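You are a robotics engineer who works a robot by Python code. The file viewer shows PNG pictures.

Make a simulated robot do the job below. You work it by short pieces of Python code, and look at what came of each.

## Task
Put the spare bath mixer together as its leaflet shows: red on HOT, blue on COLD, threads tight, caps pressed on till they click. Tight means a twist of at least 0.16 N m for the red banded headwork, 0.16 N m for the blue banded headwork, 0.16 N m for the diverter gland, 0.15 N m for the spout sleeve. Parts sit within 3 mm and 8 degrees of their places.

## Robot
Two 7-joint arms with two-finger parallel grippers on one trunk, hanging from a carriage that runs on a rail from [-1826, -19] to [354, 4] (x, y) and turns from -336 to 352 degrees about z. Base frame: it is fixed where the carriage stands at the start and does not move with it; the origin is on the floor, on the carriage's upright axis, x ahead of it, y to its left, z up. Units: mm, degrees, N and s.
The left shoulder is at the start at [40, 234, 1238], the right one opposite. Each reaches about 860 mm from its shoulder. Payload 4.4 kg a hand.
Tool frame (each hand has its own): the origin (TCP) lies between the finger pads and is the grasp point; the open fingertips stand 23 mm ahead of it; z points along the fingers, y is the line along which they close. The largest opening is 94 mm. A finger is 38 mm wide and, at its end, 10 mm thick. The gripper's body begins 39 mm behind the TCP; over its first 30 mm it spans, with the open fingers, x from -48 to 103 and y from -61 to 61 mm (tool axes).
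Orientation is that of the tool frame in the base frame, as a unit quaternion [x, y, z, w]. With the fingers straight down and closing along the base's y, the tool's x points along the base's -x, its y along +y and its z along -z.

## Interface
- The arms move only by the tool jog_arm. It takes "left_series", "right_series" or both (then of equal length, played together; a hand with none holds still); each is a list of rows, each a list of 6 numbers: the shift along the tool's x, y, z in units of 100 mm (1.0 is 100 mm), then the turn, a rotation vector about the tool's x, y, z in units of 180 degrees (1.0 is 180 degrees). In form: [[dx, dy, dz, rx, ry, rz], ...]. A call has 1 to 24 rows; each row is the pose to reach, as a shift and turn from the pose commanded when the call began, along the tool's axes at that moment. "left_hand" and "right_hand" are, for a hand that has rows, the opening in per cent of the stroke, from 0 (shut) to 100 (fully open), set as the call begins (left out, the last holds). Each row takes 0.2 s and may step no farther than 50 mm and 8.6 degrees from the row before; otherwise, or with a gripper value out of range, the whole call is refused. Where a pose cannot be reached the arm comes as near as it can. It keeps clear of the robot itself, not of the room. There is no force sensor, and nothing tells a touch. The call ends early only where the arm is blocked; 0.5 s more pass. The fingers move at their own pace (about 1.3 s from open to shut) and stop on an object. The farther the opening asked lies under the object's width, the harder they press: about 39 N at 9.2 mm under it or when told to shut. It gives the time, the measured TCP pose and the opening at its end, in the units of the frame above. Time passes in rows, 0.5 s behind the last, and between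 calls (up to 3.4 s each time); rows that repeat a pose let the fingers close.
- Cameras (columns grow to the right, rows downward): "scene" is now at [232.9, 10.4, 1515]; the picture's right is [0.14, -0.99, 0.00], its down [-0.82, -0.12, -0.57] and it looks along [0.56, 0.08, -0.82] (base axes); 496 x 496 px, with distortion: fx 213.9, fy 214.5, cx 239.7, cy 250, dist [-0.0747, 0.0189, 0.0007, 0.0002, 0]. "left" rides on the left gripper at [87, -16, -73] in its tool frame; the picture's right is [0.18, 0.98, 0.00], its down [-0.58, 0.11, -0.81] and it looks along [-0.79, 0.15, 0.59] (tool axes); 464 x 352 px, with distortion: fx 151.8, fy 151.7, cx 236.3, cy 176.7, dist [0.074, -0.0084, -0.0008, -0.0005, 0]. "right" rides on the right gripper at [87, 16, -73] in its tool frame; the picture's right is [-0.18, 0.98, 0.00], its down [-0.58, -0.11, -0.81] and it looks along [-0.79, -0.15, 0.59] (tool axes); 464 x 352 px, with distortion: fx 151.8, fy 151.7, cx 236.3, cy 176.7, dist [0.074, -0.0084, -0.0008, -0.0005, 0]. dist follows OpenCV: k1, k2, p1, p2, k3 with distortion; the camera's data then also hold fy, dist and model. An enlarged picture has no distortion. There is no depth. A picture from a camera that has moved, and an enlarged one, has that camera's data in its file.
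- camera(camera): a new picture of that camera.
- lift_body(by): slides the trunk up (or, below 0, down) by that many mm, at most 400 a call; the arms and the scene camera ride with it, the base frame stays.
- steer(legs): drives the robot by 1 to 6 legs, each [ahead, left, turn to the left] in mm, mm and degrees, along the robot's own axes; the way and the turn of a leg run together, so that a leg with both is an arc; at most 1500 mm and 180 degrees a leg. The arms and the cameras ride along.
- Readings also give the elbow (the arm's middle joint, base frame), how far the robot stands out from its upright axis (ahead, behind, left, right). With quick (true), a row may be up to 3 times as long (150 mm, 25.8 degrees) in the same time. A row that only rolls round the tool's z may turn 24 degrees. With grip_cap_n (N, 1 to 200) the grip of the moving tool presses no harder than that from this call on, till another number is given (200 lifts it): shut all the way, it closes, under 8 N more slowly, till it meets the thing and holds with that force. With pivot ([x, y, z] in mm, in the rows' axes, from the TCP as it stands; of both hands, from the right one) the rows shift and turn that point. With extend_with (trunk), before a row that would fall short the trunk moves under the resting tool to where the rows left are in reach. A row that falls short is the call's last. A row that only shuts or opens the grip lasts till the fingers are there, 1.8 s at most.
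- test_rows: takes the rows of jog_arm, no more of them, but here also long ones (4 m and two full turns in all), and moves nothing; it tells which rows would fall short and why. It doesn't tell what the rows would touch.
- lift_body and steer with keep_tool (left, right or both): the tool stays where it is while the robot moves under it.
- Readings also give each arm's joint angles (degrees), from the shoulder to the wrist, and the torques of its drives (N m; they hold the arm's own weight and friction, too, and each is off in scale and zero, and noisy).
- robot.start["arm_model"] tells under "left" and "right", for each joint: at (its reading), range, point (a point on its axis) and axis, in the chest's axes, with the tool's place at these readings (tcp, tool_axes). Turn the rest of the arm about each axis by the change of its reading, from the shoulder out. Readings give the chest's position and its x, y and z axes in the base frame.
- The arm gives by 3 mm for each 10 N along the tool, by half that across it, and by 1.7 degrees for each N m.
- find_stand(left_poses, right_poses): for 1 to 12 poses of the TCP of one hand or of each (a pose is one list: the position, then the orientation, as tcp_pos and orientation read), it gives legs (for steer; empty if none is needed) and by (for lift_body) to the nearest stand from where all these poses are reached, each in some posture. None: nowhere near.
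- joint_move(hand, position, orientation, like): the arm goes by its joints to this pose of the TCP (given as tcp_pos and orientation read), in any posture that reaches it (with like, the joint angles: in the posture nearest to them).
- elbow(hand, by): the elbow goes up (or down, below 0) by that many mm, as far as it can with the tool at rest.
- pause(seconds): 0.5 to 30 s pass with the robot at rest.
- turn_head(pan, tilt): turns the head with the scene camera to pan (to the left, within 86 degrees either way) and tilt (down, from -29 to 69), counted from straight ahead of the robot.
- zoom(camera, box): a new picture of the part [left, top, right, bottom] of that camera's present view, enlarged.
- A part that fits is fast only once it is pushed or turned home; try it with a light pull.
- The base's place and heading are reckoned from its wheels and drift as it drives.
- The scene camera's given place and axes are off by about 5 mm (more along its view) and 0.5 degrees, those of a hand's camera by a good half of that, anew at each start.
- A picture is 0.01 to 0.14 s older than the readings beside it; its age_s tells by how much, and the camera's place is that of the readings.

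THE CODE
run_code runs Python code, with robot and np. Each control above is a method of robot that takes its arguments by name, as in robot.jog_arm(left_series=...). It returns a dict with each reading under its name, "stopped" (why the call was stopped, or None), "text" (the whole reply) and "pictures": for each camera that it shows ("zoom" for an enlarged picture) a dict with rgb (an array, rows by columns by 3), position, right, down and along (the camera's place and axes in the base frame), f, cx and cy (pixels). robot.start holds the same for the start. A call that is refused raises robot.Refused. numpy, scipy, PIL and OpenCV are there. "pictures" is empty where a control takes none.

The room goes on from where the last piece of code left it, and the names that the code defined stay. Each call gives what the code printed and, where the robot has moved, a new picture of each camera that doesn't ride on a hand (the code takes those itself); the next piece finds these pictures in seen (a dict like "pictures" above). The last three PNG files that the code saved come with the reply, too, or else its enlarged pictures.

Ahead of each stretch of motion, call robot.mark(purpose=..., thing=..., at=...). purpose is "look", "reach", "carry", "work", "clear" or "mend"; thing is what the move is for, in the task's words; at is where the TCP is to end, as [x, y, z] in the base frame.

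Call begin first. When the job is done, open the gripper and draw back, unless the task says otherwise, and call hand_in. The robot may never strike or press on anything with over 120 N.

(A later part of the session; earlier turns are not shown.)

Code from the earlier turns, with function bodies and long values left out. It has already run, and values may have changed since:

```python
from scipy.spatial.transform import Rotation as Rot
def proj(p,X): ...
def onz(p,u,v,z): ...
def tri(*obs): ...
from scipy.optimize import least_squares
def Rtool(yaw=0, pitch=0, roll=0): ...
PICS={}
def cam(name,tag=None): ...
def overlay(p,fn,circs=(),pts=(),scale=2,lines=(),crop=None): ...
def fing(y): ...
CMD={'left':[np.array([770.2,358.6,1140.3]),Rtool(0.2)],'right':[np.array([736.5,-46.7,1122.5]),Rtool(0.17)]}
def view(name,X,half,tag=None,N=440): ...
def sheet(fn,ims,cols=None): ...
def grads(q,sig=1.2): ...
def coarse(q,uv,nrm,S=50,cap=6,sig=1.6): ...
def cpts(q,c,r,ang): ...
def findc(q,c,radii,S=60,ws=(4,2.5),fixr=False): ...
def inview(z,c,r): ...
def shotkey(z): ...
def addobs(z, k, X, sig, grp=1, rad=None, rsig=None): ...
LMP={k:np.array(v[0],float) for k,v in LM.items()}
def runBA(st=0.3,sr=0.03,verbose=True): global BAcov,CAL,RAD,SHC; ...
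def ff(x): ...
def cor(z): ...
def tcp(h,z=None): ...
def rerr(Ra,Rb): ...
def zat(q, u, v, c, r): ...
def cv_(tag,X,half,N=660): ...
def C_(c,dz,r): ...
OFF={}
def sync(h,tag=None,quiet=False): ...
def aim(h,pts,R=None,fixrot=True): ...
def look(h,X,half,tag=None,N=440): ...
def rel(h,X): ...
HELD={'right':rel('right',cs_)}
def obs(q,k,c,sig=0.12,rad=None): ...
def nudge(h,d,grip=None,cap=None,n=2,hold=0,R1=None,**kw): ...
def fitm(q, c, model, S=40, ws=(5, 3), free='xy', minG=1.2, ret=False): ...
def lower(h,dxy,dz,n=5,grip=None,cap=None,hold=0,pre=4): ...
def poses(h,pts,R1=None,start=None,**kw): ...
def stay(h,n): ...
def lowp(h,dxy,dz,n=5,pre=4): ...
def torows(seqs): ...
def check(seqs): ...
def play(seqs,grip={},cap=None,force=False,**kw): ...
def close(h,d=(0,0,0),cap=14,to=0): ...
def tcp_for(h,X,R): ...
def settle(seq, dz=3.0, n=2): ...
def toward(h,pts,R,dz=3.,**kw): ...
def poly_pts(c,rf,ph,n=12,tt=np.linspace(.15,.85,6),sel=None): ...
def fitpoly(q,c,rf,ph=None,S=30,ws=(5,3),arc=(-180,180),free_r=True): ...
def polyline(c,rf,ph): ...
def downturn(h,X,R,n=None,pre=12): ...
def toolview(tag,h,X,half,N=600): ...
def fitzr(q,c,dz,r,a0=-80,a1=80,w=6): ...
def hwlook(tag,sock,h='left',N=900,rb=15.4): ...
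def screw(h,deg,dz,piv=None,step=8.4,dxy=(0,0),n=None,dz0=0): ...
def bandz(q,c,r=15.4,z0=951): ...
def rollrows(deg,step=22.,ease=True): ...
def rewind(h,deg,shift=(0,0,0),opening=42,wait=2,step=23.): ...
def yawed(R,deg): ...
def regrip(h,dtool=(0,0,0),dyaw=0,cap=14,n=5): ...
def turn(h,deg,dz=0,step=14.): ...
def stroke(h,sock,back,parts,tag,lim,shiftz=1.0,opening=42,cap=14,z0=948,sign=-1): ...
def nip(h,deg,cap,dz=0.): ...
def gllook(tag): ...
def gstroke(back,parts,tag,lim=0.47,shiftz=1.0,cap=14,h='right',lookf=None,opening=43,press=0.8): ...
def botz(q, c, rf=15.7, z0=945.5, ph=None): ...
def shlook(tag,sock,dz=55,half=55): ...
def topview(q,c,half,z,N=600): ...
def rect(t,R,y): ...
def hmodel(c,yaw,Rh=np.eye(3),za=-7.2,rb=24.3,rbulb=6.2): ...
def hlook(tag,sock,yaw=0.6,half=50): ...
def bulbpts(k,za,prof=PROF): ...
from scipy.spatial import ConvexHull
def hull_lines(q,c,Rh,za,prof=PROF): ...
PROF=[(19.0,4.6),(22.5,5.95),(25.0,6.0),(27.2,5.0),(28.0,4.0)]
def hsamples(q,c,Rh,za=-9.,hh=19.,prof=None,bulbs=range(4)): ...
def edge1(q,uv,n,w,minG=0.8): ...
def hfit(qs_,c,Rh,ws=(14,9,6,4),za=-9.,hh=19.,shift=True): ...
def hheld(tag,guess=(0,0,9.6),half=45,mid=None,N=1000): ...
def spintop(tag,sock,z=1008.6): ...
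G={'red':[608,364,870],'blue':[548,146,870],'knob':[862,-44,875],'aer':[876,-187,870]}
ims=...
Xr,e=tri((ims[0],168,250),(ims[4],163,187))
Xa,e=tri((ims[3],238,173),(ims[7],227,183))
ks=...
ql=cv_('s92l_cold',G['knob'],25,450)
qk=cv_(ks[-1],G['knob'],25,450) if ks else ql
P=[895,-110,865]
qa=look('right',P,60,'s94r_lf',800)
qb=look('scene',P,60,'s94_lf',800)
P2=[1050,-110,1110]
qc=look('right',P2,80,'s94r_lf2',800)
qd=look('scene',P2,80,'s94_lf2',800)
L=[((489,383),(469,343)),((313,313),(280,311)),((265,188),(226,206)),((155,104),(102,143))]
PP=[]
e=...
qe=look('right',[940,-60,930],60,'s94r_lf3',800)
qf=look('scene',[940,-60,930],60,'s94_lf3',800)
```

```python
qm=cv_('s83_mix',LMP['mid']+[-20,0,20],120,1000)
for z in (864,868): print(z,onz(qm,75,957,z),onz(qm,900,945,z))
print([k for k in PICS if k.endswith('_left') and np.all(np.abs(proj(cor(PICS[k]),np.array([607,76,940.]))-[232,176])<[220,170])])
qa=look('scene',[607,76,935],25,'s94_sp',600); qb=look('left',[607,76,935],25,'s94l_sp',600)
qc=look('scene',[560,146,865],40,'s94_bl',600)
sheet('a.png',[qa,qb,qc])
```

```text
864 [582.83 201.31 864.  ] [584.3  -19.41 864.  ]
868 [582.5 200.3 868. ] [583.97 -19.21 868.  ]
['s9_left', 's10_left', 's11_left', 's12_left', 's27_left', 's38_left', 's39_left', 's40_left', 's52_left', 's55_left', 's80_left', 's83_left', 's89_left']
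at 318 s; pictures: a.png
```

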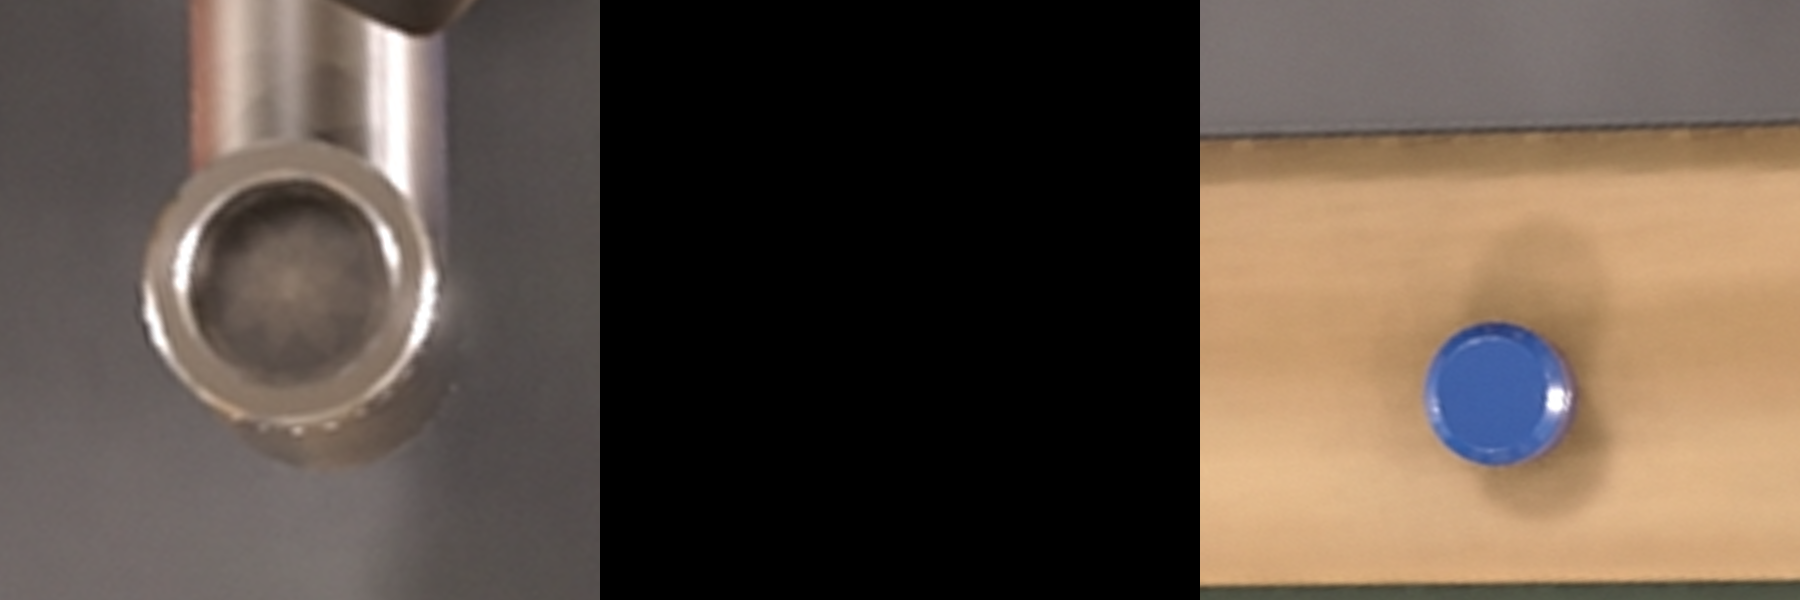

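```python
p0,R0=CMD['left']
robot.mark(purpose='clear',thing='second cross handle on COLD',at=[704.3,1.0,1045.0])
a=[(p0+[0,0,-0.5],R0)]*3
s1=poses('left',[p0+[0,0,32]],start=a[-1],n=2)
play({'left':a+s1},grip={'left':60})
OFF['left']=(np.array([0.,1.0,0.3]),np.eye(3))
BL=np.array([547.1,146.1,871.3]); KN=np.array([872.2,-45.6,880.]); RC=np.array([605.5,371.2,871.3])
robot.mark(purpose='reach',thing='blue cap (left) and black knob (right)',at=[547.1,146.1,912.0])
sl=toward('left',[[695,8,1052],[600,105,1025],[550,143,955],[547.1,146.1,912]],Rtool(-35),blend=22,vmax=32,rot_span=(0.1,0.8))
sr=toward('right',[[850,-80,1000],[871,-47,955],[872.2,-45.6,922]],Rtool(0),blend=22,vmax=32)
sr=stay('right',len(sl)-len(sr))+sr
print(len(sl),[s[0].round(0) for s in sl]); print([s[0].round(0) for s in sr])
print(check({'left':sl,'right':sr}))
```

```text
left t 319.5 cmd [ 704.3    0.9 1042.4] read-cmd [-1.5  2.3  0.1] rot [0.19 0.17 0.24] grip 60.0 
    q [81.2, 17.9, -98.9, 109.6, 78.3, -82.2, 48.9] tq [25.27, -0.47, 5.91, 2.78, 0.09, 0.0, -0.13]
14 [array([ 700.,    4., 1046.]), array([ 688.,   15., 1049.]), array([ 669.,   33., 1044.]), array([ 648.,   55., 1038.]), array([ 627.,   76., 1033.]), array([ 607.,   97., 1026.]), array([ 588.,  113., 1008.]), array([572., 125., 986.]), array([556., 137., 963.]), array([549., 143., 938.]), array([548., 145., 921.]), array([547., 145., 915.]), array([547., 145., 913.]), array([547., 145., 912.])]
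[array([ 800., -190., 1030.]), array([ 800., -190., 1030.]), array([ 803., -185., 1029.]), array([ 809., -171., 1025.]), array([ 820., -148., 1019.]), array([ 831., -122., 1012.]), array([ 843.,  -97., 1005.]), array([854., -74., 992.]), array([864., -57., 970.]), array([871., -48., 948.]), array([872., -46., 932.]), array([873., -45., 926.]), array([873., -45., 924.]), array([873., -45., 923.])]
every row is in reach
at 320 s; pictures: scene
```

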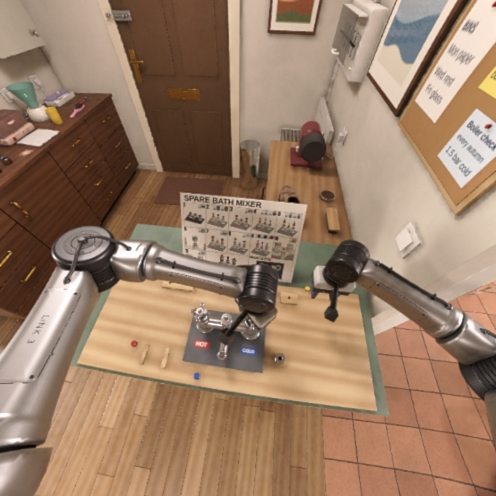

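```python
play({'left':sl,'right':sr},grip={'left':32,'right':39})
sync('left','s95_left'); sync('right','s95_right'); cam('scene','s95_scene')
ql=look('left',BL+[0,0,-4],28,'s95l_blue',800); qr=look('right',KN+[0,0,-8],30,'s95r_knob',800)
qm=look('scene',LMP['cold']+[0,0,50],45,'s95_cold',800); qs=look('left',[607,76,935],25,'s95l_sp',800)
sheet('a.png',[ql,qr,qm,qs],2)
```

```text
left t 322.8 cmd [547.1 145.1 911.7] read-cmd [ 0.8  0.9 -0.9] rot [ 0.33 -0.1   0.34] grip 31.8 
    q [63.8, 39.1, -115.6, 132.6, 45.1, -76.4, 69.2] tq [17.3, 2.22, 3.04, 7.79, 0.04, 0.05, -0.02]
right t 322.8 cmd [872.5 -45.3 922.6] read-cmd [-0.9  0.7 -0.2] rot [-0.15 -0.01 -0.12] grip 39.4 
    q [60.4, 12.9, -78.8, 66.9, 61.6, -82.7, 53.5] tq [24.13, 1.19, 7.98, 2.71, 0.33, 0.23, 0.18]
left true [547.62 147.62 910.82] off [ 0.52  2.52 -0.88] rot [ 0.28 -0.02  0.44] tilt [  0.28   0.06 -34.56]
right true [871.51 -44.58 921.57] off [-1.01  0.7  -1.02] rot [-0.18  0.05 -0.13] tilt [-0.37 -0.06 -0.25]
at 323 s; pictures: scene, a.png
```

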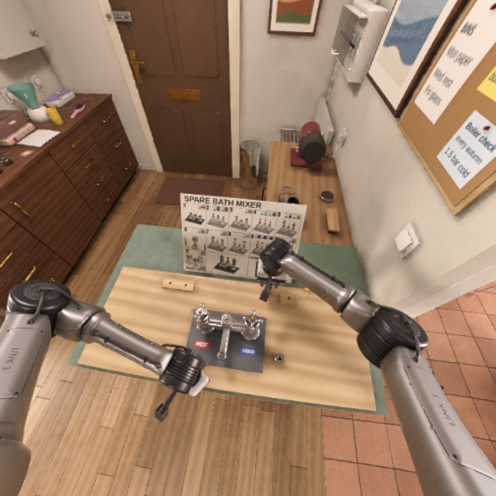

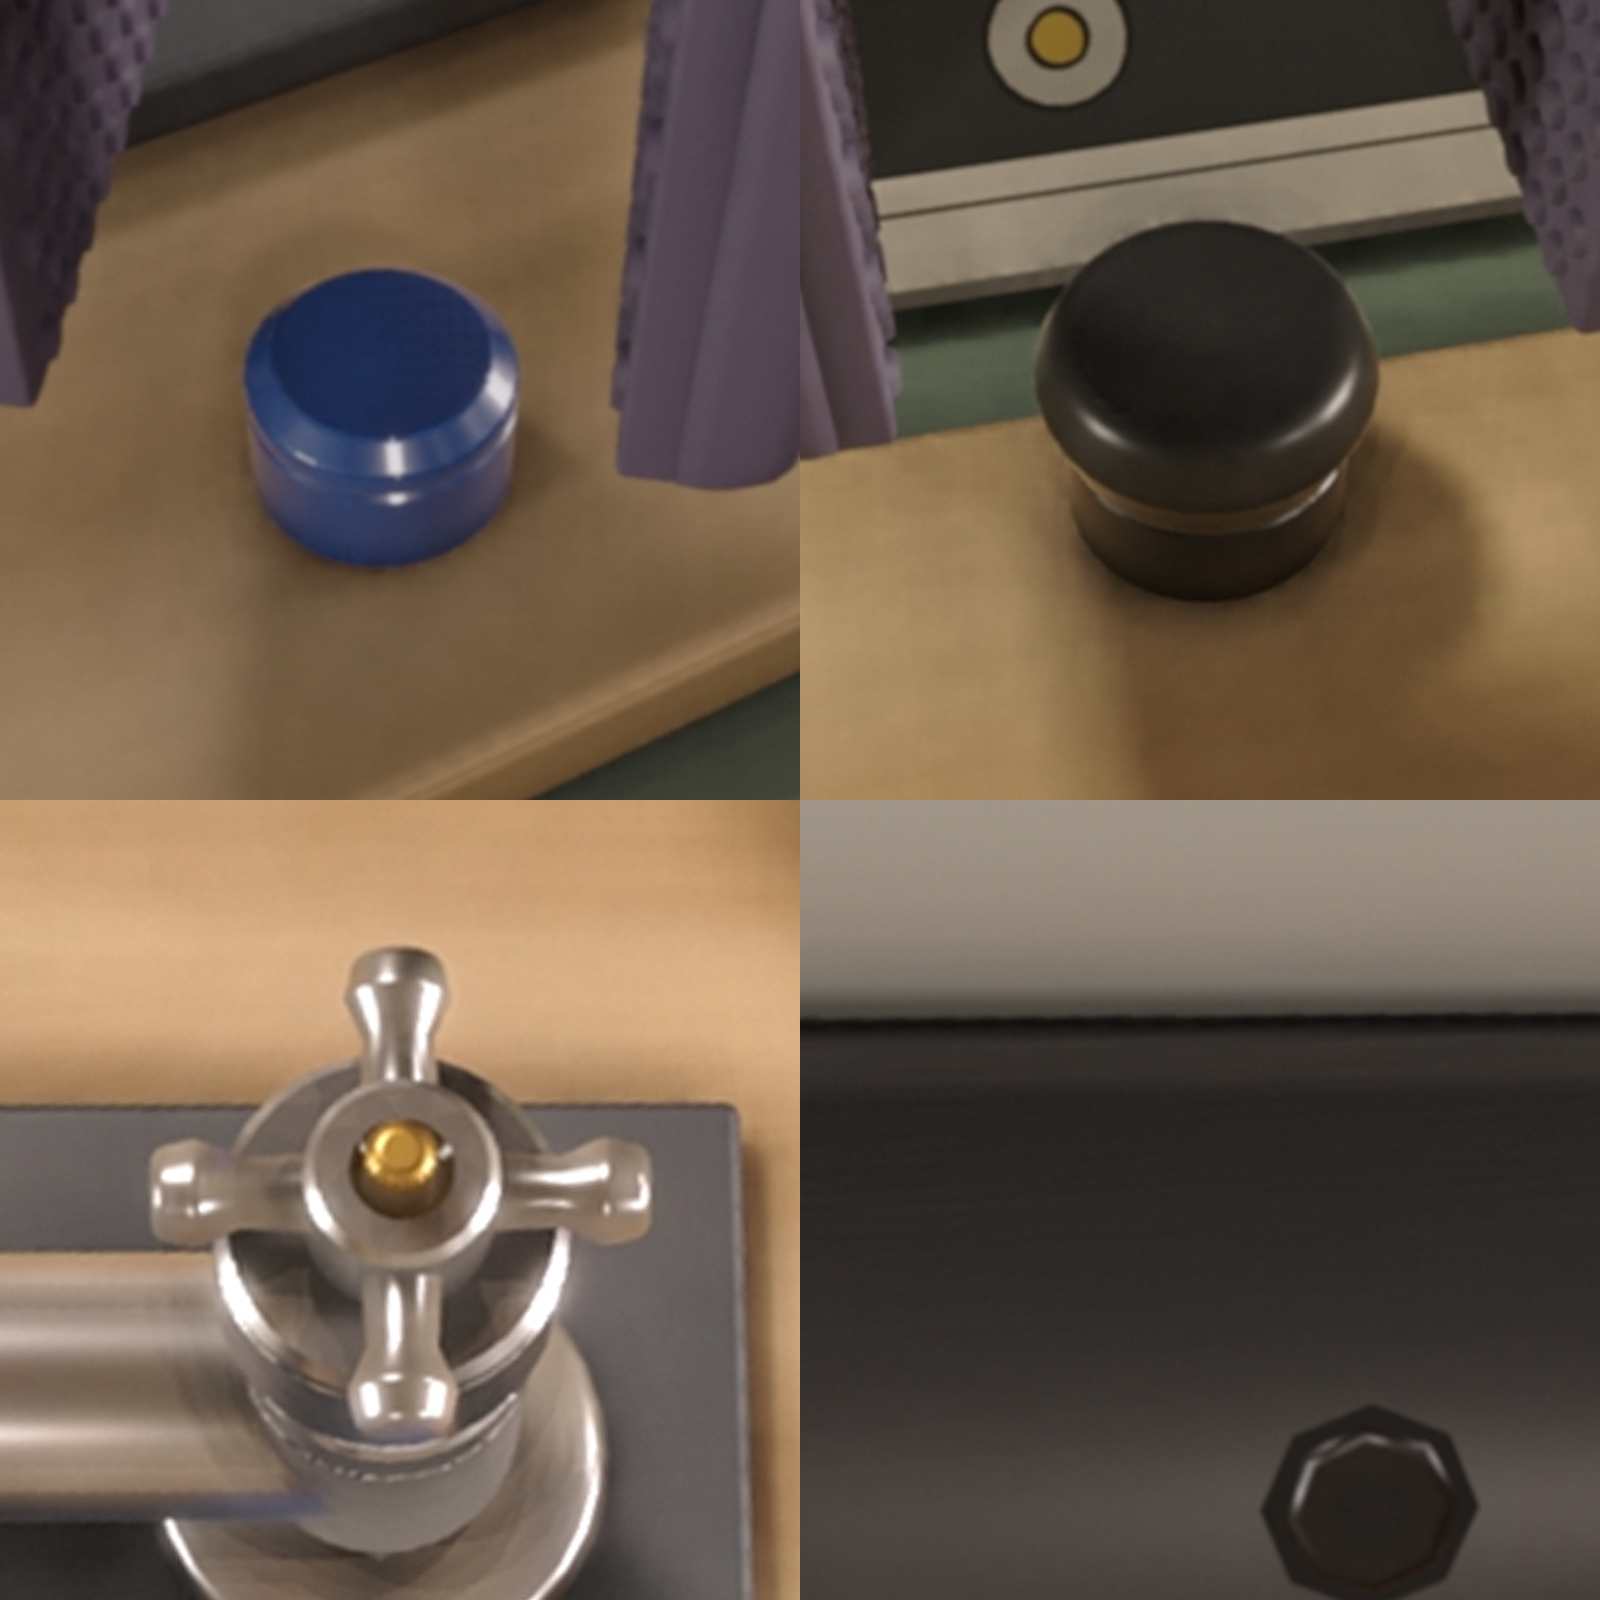

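```python
c,rr,e=findc(ql,BL,[7.5],S=40); print(c,rr,e)
for z in (870.5,871.3,872): 
    X=onz(ql,*proj(ql,c),z); print(z,X,zat(ql,383,566,X,9.5))
print(tri((ql,*proj(ql,c)),(cv_('s94_blue',G['blue'],25,450),222,232)))
def sil(q,c,prof):
    a=np.radians(np.arange(0,360,4.)); P=np.vstack([np.c_[r*np.cos(a),r*np.sin(a),z+0*a] for z,r in prof])+c
    h=ConvexHull(proj(q,P)).vertices; return P[np.r_[h,h[0]]]
CAPP=[(0,7.5),(-2,9.5),(-11,9.5)]
cb=onz(ql,*proj(ql,c),871.3)
KP=[(0,9.3),(-1.5,11.3),(-4,12.5),(-7,12.0)]
ck=onz(qr,408,325,880.); print(ck)
sheet('a.png',[overlay(ql,None,[C_(cb,0,7.5)],lines=[sil(ql,cb,CAPP)],scale=1),overlay(qr,None,[C_(ck,0,9.3),C_(ck,-19.6,10.8)],lines=[sil(qr,ck,KP)],scale=1)])
```

```text
[548.7  146.73 871.3 ] [7.54] 0.5568904908259322
870.5 [549.29 146.44 870.5 ] 857.8614104054429
871.3 [548.7  146.73 871.3 ] 858.8538763265565
872 [548.19 146.98 872.  ] 859.7222840039374
(array([547.54, 146.5 , 872.16]), [0.74, 0.74])
[872.76 -46.33 880.  ]
at 323 s; pictures: a.png
```

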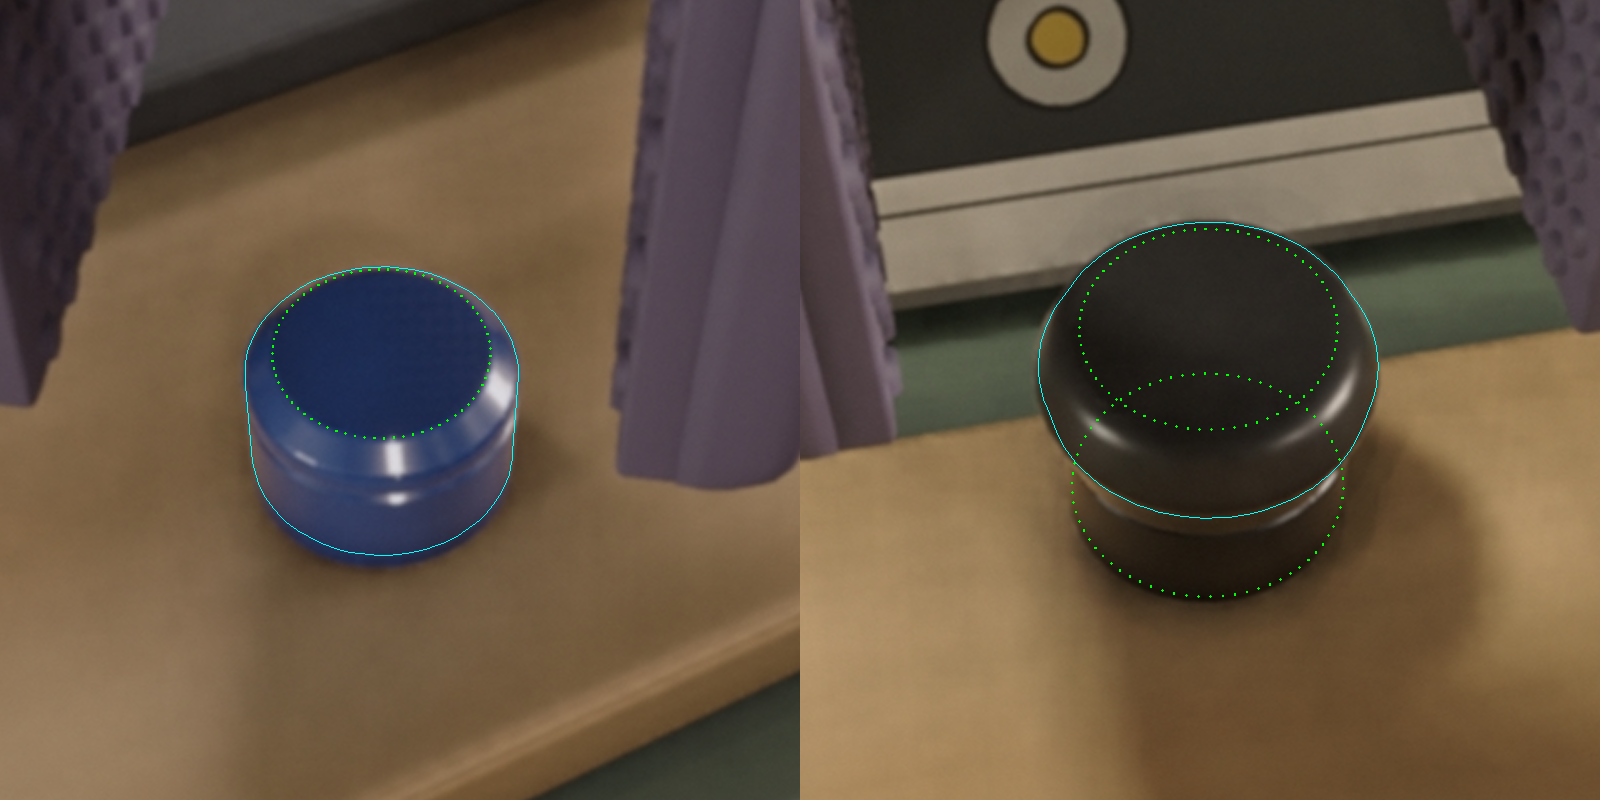

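```python
CAPP=[(0,7.5),(-2,9.5),(-12.1,9.5)]; CAPC=[(0,7.5)]
KP=[(0,9.3),(-1.5,11.3),(-4,12.5),(-5.5,12.5),(-7,12.0),(-20,10.8)]
def rsamples(q,c,Rh,prof,circs,keep=None):
    a=np.radians(np.arange(0,360,3.)); L=np.vstack([np.c_[r*np.cos(a),r*np.sin(a),z+0*a] for z,r in prof]); uv=proj(q,L@Rh.T+c); h=ConvexHull(uv).vertices
    Ps=[];Ns=[]
    for i in range(len(h)):
        a_,b_=h[i],h[(i+1)%len(h)]; d=uv[b_]-uv[a_]; ln=np.linalg.norm(d)
        if ln<1e-6: continue
        if keep and abs(L[a_,2]-L[b_,2])>keep: continue
        n=np.array([d[1],-d[0]])/ln; m=max(1,round(ln/6))
        for u in (np.arange(m)+.5)/m: Ps.append(L[a_]*(1-u)+L[b_]*u); Ns.append(n)
    for z,r in circs:
        L=np.c_[r*np.cos(a),r*np.sin(a),0*a+z]; L2=np.c_[r*np.cos(a+.01),r*np.sin(a+.01),0*a+z]
        d=proj(q,L2@Rh.T+c)-proj(q,L@Rh.T+c); d/=np.linalg.norm(d,axis=1)[:,None]; Ps+=list(L); Ns+=list(np.c_[d[:,1],-d[:,0]])
    return np.array(Ps),np.array(Ns)
def rfit(q,c,prof,circs=(),Rh=None,free='xy',tilt=False,S=30,ws=(8,5,4),keep=None,minG=0.6):
    c=np.array(c,float); Rh=np.eye(3) if Rh is None else Rh; idx=['xyz'.index(k) for k in free]
    if S:
        L,n=rsamples(q,c,Rh,prof,circs,keep); d,s=coarse(q,proj(q,L@Rh.T+c),n,S); c=onz(q,*(proj(q,c)+d),c[2])
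    for w in ws:
        L,n=rsamples(q,c,Rh,prof,circs,keep); e,ok=edge1(q,proj(q,L@Rh.T+c),n,w,minG); L,n,e=L[ok],n[ok],e[ok]
        def un(x):
            u=c.copy(); u[idx]=x[:len(idx)]; return u,(Rot.from_rotvec(np.radians([x[-2],x[-1],0])).as_matrix()@Rh if tilt else Rh)
        def f(x): u,R=un(x); return ((proj(q,L@R.T+u)-e)*n).sum(1)
        s=least_squares(f,np.r_[c[idx],[0,0] if tilt else []],loss='cauchy',f_scale=1.2); c,Rh=un(s.x)
    return c,Rh,round(float(np.median(np.abs(s.fun))),2),len(s.fun)
def rlines(q,c,prof,circs=(),Rh=None):
    Rh=np.eye(3) if Rh is None else Rh; a=np.radians(np.arange(0,360,4.)); P=np.vstack([np.c_[r*np.cos(a),r*np.sin(a),z+0*a] for z,r in prof])@Rh.T+c
    h=ConvexHull(proj(q,P)).vertices; a=np.r_[a,0]
    return [P[np.r_[h,h[0]]]]+[np.c_[r*np.cos(a),r*np.sin(a),z+0*a]@Rh.T+c for z,r in circs]
cb,_,e,n=rfit(ql,[548,147.1,872.4],CAPP,CAPC); print(cb,e,n,rel('left',cb)); r_=rfit(ql,cb,CAPP,CAPC,free='xyz',tilt=True,S=0); print(r_[0],r_[1][:,2],r_[2:])
ck,_,e,n=rfit(qr,[872.6,-46.3,880.3],KP,keep=5); print(ck,e,n,rel('right',ck)); r_=rfit(qr,ck,KP,free='xyz',tilt=True,S=0,keep=5); print(r_[0],r_[1][:,2],r_[2:])
tl,_=tcp('left'); tr,_=tcp('right')
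robot.mark(purpose='reach',thing='blue cap (left) and black knob (right)',at=[548.0,147.0,886.6])
play({'left':lowp('left',(cb-tl)[:2]+[0.3,0.3],886.8-tl[2],n=4,pre=9),'right':lowp('right',(ck-tr)[:2],888.3-tr[2],n=4,pre=9)})
sync('left','s96_left'); sync('right','s96_right')
ql=look('left',BL+[0,0,-4],28,'s96l_blue',800); qr=look('right',KN+[0,0,-8],30,'s96r_knob',800)
cb,_,e,n=rfit(ql,cb,CAPP,CAPC); print(cb,e,n,rel('left',cb))
ck,_,e,n=rfit(qr,ck,KP,keep=5); print(ck,e,n,rel('right',ck))
sheet('a.png',[overlay(ql,None,lines=rlines(ql,cb,CAPP,CAPC),scale=1),overlay(qr,None,lines=rlines(qr,ck,KP),scale=1)])
```

```text
[547.82 147.15 872.4 ] 0.97 235 [-0.53 -0.43 38.42]
[547.92 147.08 872.33] [ 0.01 -0.01  1.  ] (0.55, 236)
[872.35 -46.05 880.3 ] 0.92 112 [-0.8  -1.2  41.28]
[871.61 -46.   881.55] [ 0. -0.  1.] (0.5, 118)
left t 324.1 cmd [547.6 144.9 887.7] read-cmd [ 0.2  0.9 -0.9] rot [ 0.33 -0.1   0.34] grip 31.8 
    q [61.5, 38.5, -116.3, 129.2, 43.0, -74.4, 68.3] tq [16.99, 2.84, 2.95, 8.17, -0.02, 0.13, 0.03]
right t 324.1 cmd [873.4 -46.8 889.3] read-cmd [ 0.7  1.4 -0.7] rot [-0.04  0.11 -0.  ] grip 39.4 
    q [58.3, 11.2, -79.1, 61.7, 60.4, -79.1, 50.7] tq [24.61, 0.62, 6.55, 2.87, 0.14, 0.14, 0.28]
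left true [547.45 146.65 887.22] off [-0.16  1.72 -0.46] rot [0.14 0.04 0.3 ] tilt [  0.12   0.08 -34.7 ]
right true [873.58 -46.85 889.  ] off [ 0.22 -0.1  -0.32] rot [ 0.05  0.18 -0.04] tilt [-0.14  0.07 -0.15]
[546.98 146.4  872.4 ] 0.52 231 [ 0.22 -0.5  14.82]
[872.39 -46.86 880.3 ] 0.7 86 [1.18 0.01 8.7 ]
at 324 s; pictures: scene, a.png
```

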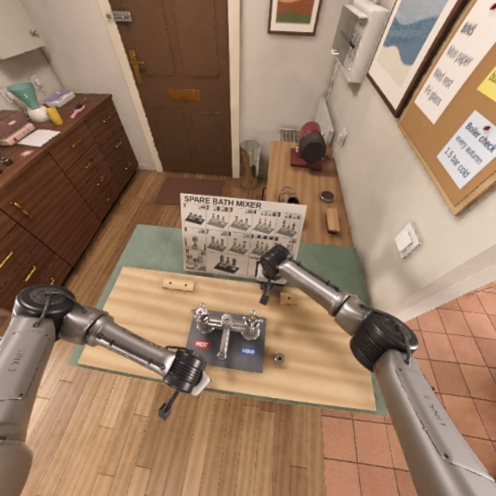

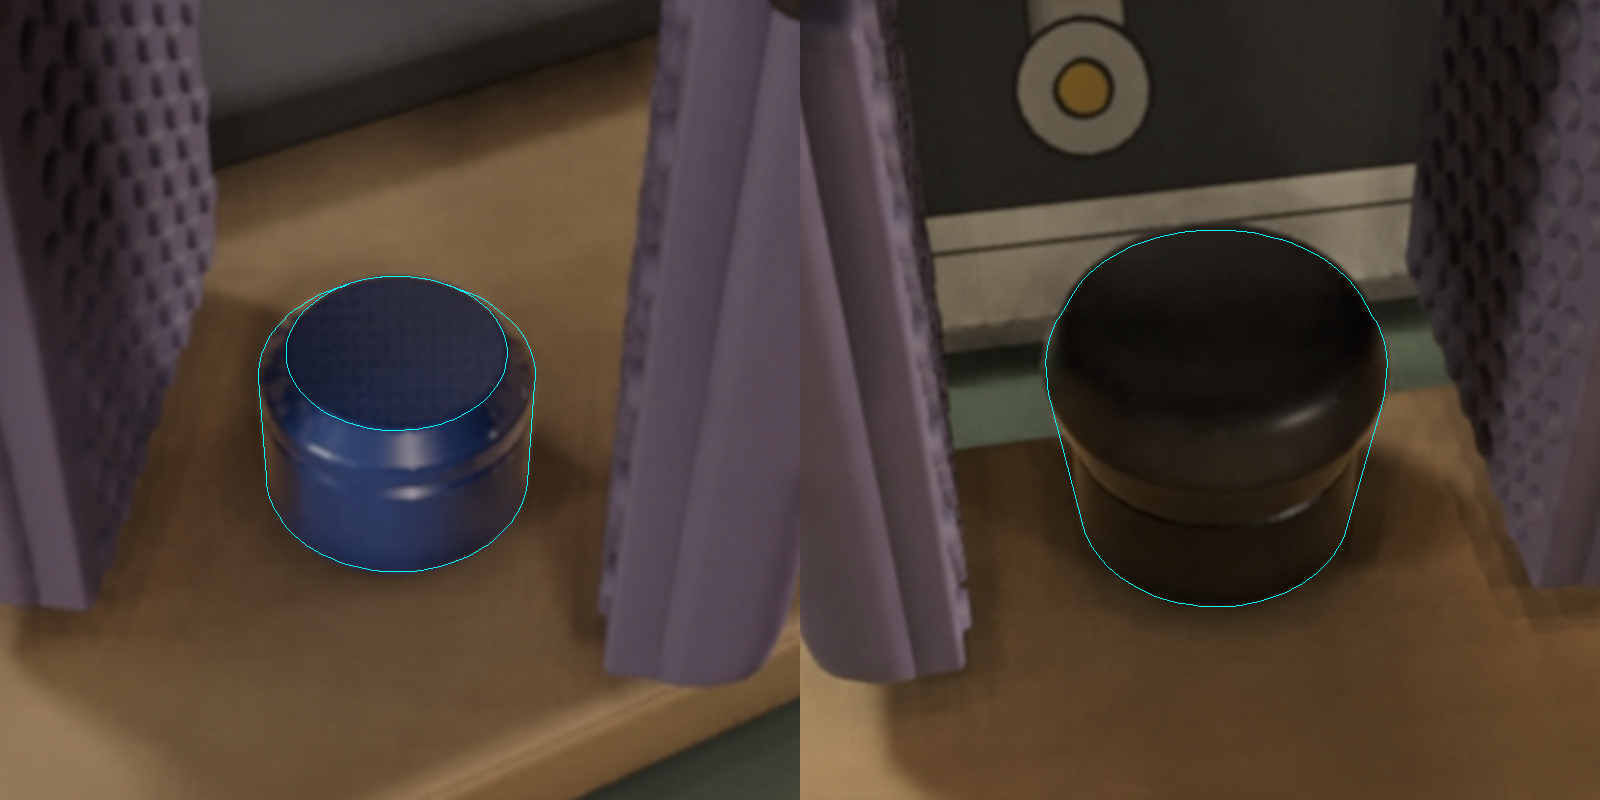

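```python
pl,Rl=CMD['left']; pr,Rr=CMD['right']
play({'left':[(pl+Rl@np.array([0,-0.2,0.8]),Rl)]*5,'right':[(pr+Rr@np.array([0.5,0,0]),Rr)]*5},grip={'left':0,'right':0},cap=14)
def pheld(h,tag,prof,circs,guess,half=28,mid=None,N=800,keep=None,S=25):
    sync(h); t,Rt=tcp(h); top=t+Rt@np.array(guess,float); q=look(h,top+[0,0,-5] if mid is None else mid,half,tag,N)
    c,Rh,e,n=rfit(q,top,prof,circs,S=S,keep=keep); print(' xy-fit',rel(h,c),e,n)
    c2,Rh,e,n=rfit(q,c,prof,circs,free='xyz',tilt=True,S=0,keep=keep); print(' full',c2,rel(h,c2),'axis in tool',(Rt.T@-Rh[:,2]).round(3).tolist(),e,n)
    return q,c,c2,Rh
ql,c,c2,Rh=pheld('left','s97l_blue',CAPP,CAPC,(0.2,0,14.1)); iml=overlay(ql,None,lines=rlines(ql,c2,CAPP,CAPC,Rh),scale=1)
qr,c,c2,Rh=pheld('right','s97r_knob',KP,(),(0.7,0,8.0),half=30,keep=5); imr=overlay(qr,None,lines=rlines(qr,c2,KP,(),Rh),scale=1)
sheet('a.png',[iml,imr])
```

```text
left t 326.4 cmd [547.5 144.8 886.9] read-cmd [ 0.1  1.1 -1. ] rot [ 0.33 -0.1   0.34] grip 18.6 
    q [61.3, 38.5, -116.3, 129.1, 42.9, -74.3, 68.2] tq [17.31, 2.61, 2.99, 8.02, 0.03, 0.09, -0.12]
right t 326.4 cmd [872.9 -46.7 889.3] read-cmd [0.8 1.8 0.6] rot [-0.04  0.11 -0.  ] grip 24.5 
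    q [58.2, 11.2, -79.1, 61.9, 60.3, -79.2, 50.9] tq [24.7, 0.18, 7.04, 2.79, 0.23, 0.2, 0.15]
left true [546.35 145.31 887.55] off [-1.14  0.54  0.67] rot [0.12 0.02 0.43] tilt [  0.11   0.06 -34.57]
 xy-fit [-0.52  0.22 14.1 ] 1.05 228
 full [546.38 145.62 874.17] [ 0.13  0.25 13.38] axis in tool [0.014, -0.018, 1.0] 0.68 231
right true [873.48 -46.48 889.67] off [0.62 0.27 0.35] rot [-0.07  0.16 -0.09] tilt [-0.26  0.05 -0.2 ]
 xy-fit [0.83 0.41 8.  ] 1.01 115
 full [871.54 -46.14 882.52] [1.94 0.36 7.15] axis in tool [-0.033, 0.02, 0.999] 0.53 116
at 326 s; pictures: scene, a.png
```

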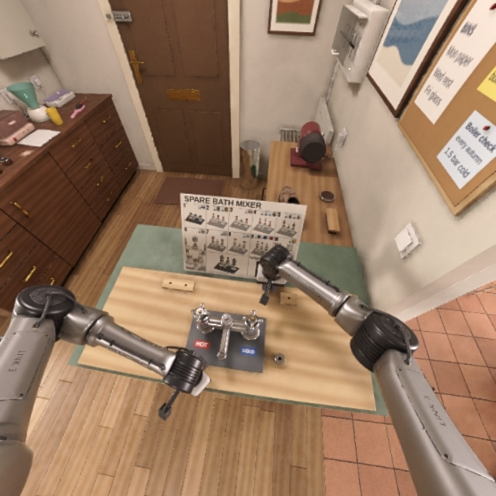

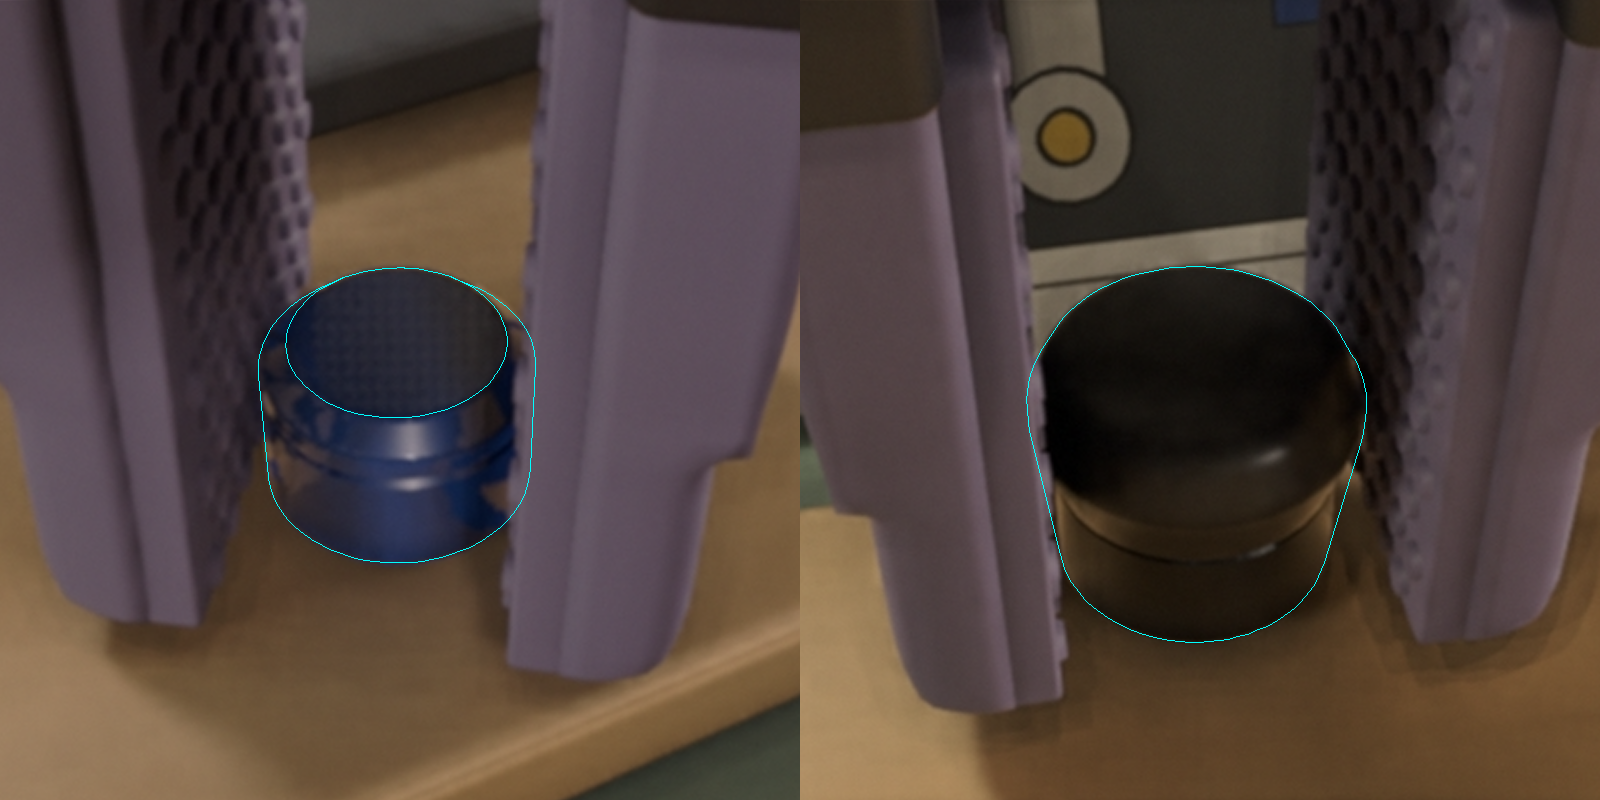

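```python
HELD['left']=np.array([-0.2,0.2,13.7]); HELD['right']=np.array([1.2,0.3,7.7])
OFF['left']=(np.array([-0.5,1.6,-1.0]),OFF['left'][1])
RB=Rtool(-35); X=tcp_for('left',[704.1,2.5,1008.6+18+12.1],RB); print(X)
robot.mark(purpose='carry',thing='blue cap',at=[float(x) for x in X.round(1)])
seq=toward('left',[[548,145,945],[600,105,1030],[X[0]-5,X[1]+5,1066],X],RB,blend=22,vmax=36)
print(len(seq),[s[0].round(0) for s in seq])
play({'left':seq})
q,c,c2,Rh=pheld('left','s98l_cold',CAPP,CAPC,HELD['left'],half=38,mid=np.array([704,2.5,1018.]),N=1000)
cc,im=spintop('s98l_cold','cold')
ch,Rhh=hfit([q],[704.2,2.5,1000.3],Rot.from_euler('z',0.8,degrees=True).as_matrix())
sheet('a.png',[overlay(q,None,[C_(cc,0,2.5)],lines=rlines(q,c2,CAPP,CAPC,Rh)+hull_lines(q,ch,Rhh,-9,PROF),scale=1)])
```

```text
[ 703.82    2.45 1052.4 ]
14 [array([548., 145., 894.]), array([548., 144., 913.]), array([550., 142., 943.]), array([564., 131., 972.]), array([581., 119., 998.]), array([ 598.,  105., 1024.]), array([ 620.,   84., 1038.]), array([ 644.,   61., 1047.]), array([ 667.,   38., 1055.]), array([ 688.,   17., 1063.]), array([ 701.,    5., 1061.]), array([ 704.,    1., 1056.]), array([ 704.,    1., 1055.]), array([ 704.,    1., 1053.])]
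left t 329.4 cmd [ 704.3    0.9 1053.4] read-cmd [-0.2  1.7 -0.2] rot [ 0.2  -0.12  0.26] grip 18.6 
    q [81.3, 18.1, -98.0, 110.1, 78.4, -83.1, 57.9] tq [25.18, -0.03, 5.88, 3.26, -0.01, 0.18, -0.08]
left true [ 702.94    2.44 1052.63] off [-1.38  1.58 -0.77] rot [0.3  0.1  0.33] tilt [  0.15   0.13 -35.1 ]
 xy-fit [-0.02  0.22 13.7 ] 1.07 187
 full [ 702.91    2.65 1039.37] [ 0.11  0.14 13.27] axis in tool [0.041, -0.005, 0.999] 1.01 216
tip [ 703.82    2.04 1008.6 ] [2.58] 0.7280402940432837
c [703.95   1.87 999.97] axis [-0. -0.  1.] tilt 0.2 yaw 0.9 res 1.0 282 []
at 329 s; pictures: scene, a.png
```

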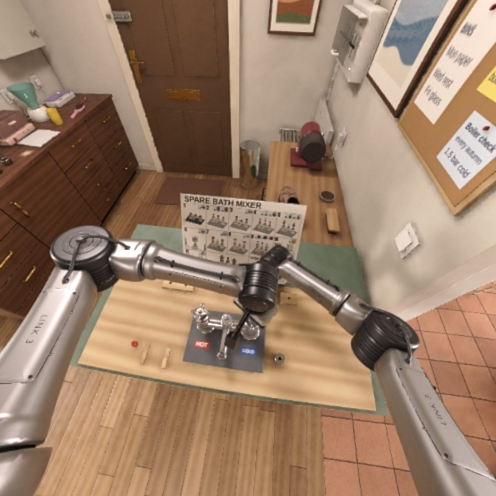

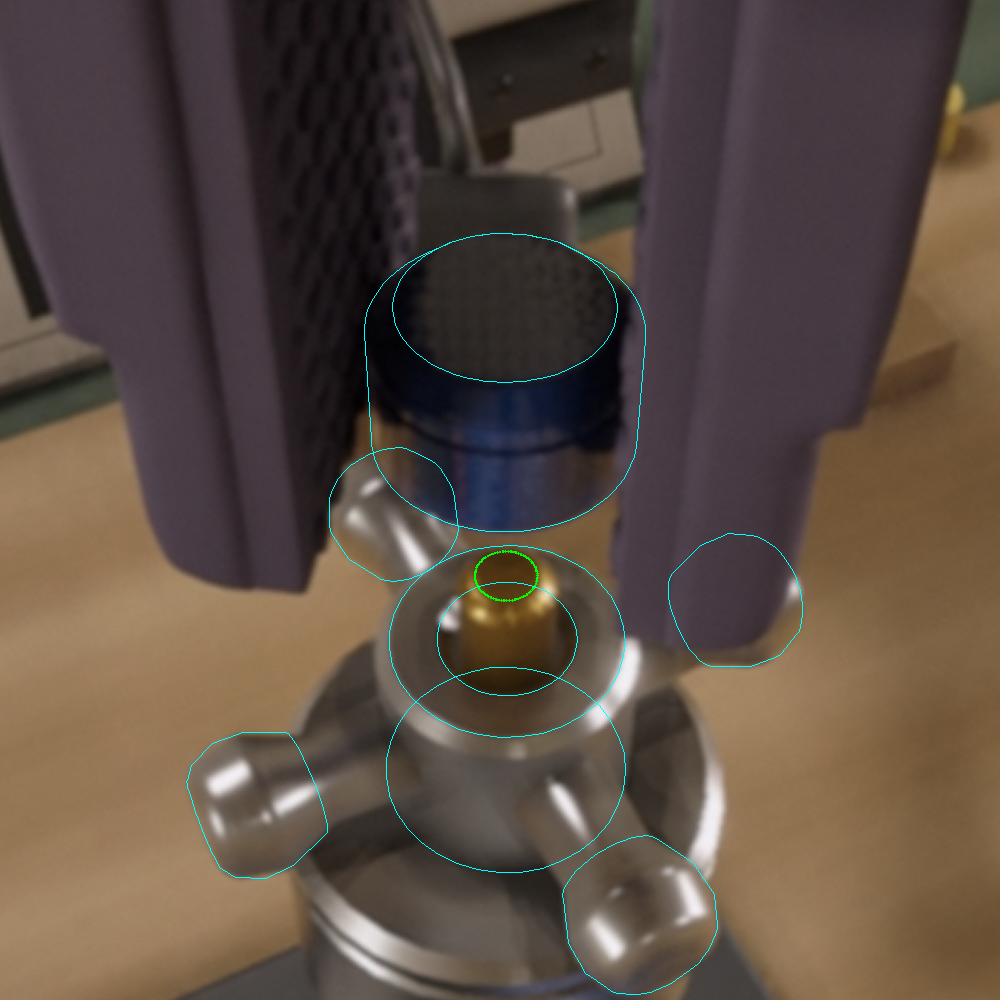

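```python
robot.mark(purpose='carry',thing='blue cap',at=[704.0,2.0,1028.5])
p=CMD['left'][0]
play({'left':poses('left',[p+[0.9,-0.5,-9],p+[0.9,-0.5,-24]],n=5,blend=3)})
def caplook(tag,sock):
    q,c,c2,Rh=pheld('left',tag,CAPP,CAPC,HELD['left'],half=36,mid=np.r_[LMP[sock][:2],1002.],N=900)
    ch,Rhh=hfit([q],np.r_[LMP[sock][:2]+[0.7,0.1],1000.3],Rot.from_euler('z',0.8,degrees=True).as_matrix())
    print('cap top - hub top',c-ch,c2-ch)
    return q,c2,ch,overlay(q,None,lines=rlines(q,c2,CAPP,CAPC,Rh)+hull_lines(q,ch,Rhh,-9,PROF),scale=1)
q,c2,ch,im=caplook('s99l_cold','cold'); sheet('a.png',[q,im])
```

```text
left t 330.8 cmd [ 705.2    0.4 1029.4] read-cmd [-0.7  2.3 -0.6] rot [ 0.23 -0.01  0.26] grip 18.6 
    q [79.1, 17.7, -99.4, 108.5, 76.0, -81.6, 57.3] tq [24.74, -0.65, 5.48, 2.34, -0.25, 0.3, -0.01]
left true [ 704.21    2.74 1029.04] off [-1.01  2.39 -0.36] rot [0.31 0.09 0.25] tilt [  0.16   0.13 -35.18]
 xy-fit [ 0.08  0.21 13.7 ] 1.41 192
 full [ 704.89    2.76 1015.24] [-0.59  0.39 13.8 ] axis in tool [0.071, -0.023, 0.997] 1.0 207
c [ 704.39    2.65 1000.45] axis [ 0.02 -0.    1.  ] tilt 1.0 yaw 0.3 res 1.12 224 []
cap top - hub top [-0.14  0.36 14.89] [ 0.51  0.11 14.79]
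at 331 s; pictures: scene, a.png
```

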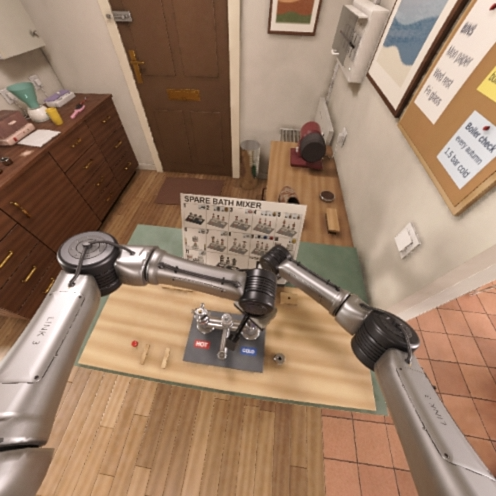

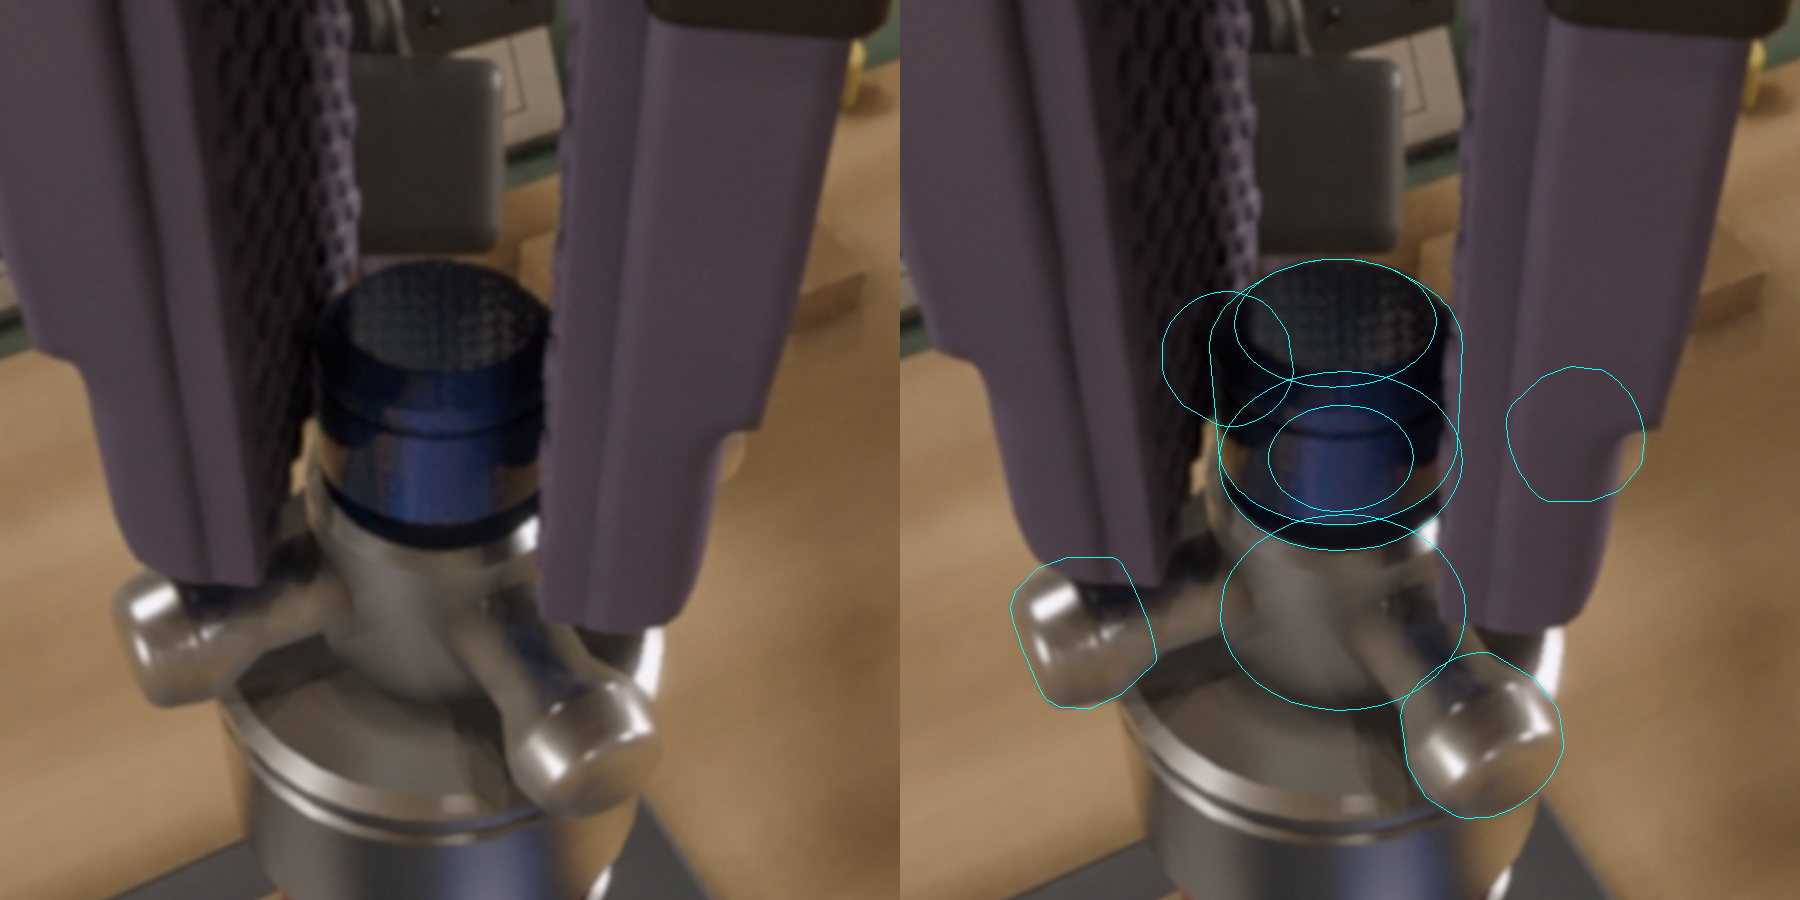

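```python
robot.mark(purpose='work',thing='blue cap',at=[704.2,2.5,1026.0])
p,R=CMD['left']
play({'left':[(p,R)]*2+[(p+[0,-0.1,-d],R) for d in (2,4,6,7.5)]},grip={'left':0},cap=39)
q,c2,ch,im=caplook('s100l_cold','cold'); print('hub in tool',rel('left',ch)); sheet('a.png',[q,im])
```

```text
left t 332.1 cmd [ 705.2    0.3 1021.9] read-cmd [-1.3  2.2  5.5] rot [ 0.09 -0.09  0.26] grip 17.9 
    q [78.9, 17.7, -99.4, 108.5, 75.6, -81.5, 57.4] tq [18.41, 0.06, 1.94, -0.51, -0.55, 0.68, -0.11]
left true [ 704.43    2.4  1029.05] off [-0.79  2.15  7.15] rot [ 0.26 -0.03  0.19] tilt [  0.15  -0.01 -35.23]
 xy-fit [ 0.02  0.41 13.7 ] 1.07 195
 full [ 705.35    2.49 1014.63] [-0.71  0.57 14.42] axis in tool [-0.008, -0.01, 1.0] 0.82 203
c [ 704.33    3.38 1000.25] axis [-0.02  0.1   0.99] tilt 5.7 yaw -0.3 res 1.16 190 []
cap top - hub top [ 0.33 -0.61 15.1 ] [ 1.02 -0.9  14.38]
hub in tool [ 0.63  0.67 28.8 ]
at 332 s; pictures: scene, a.png
```

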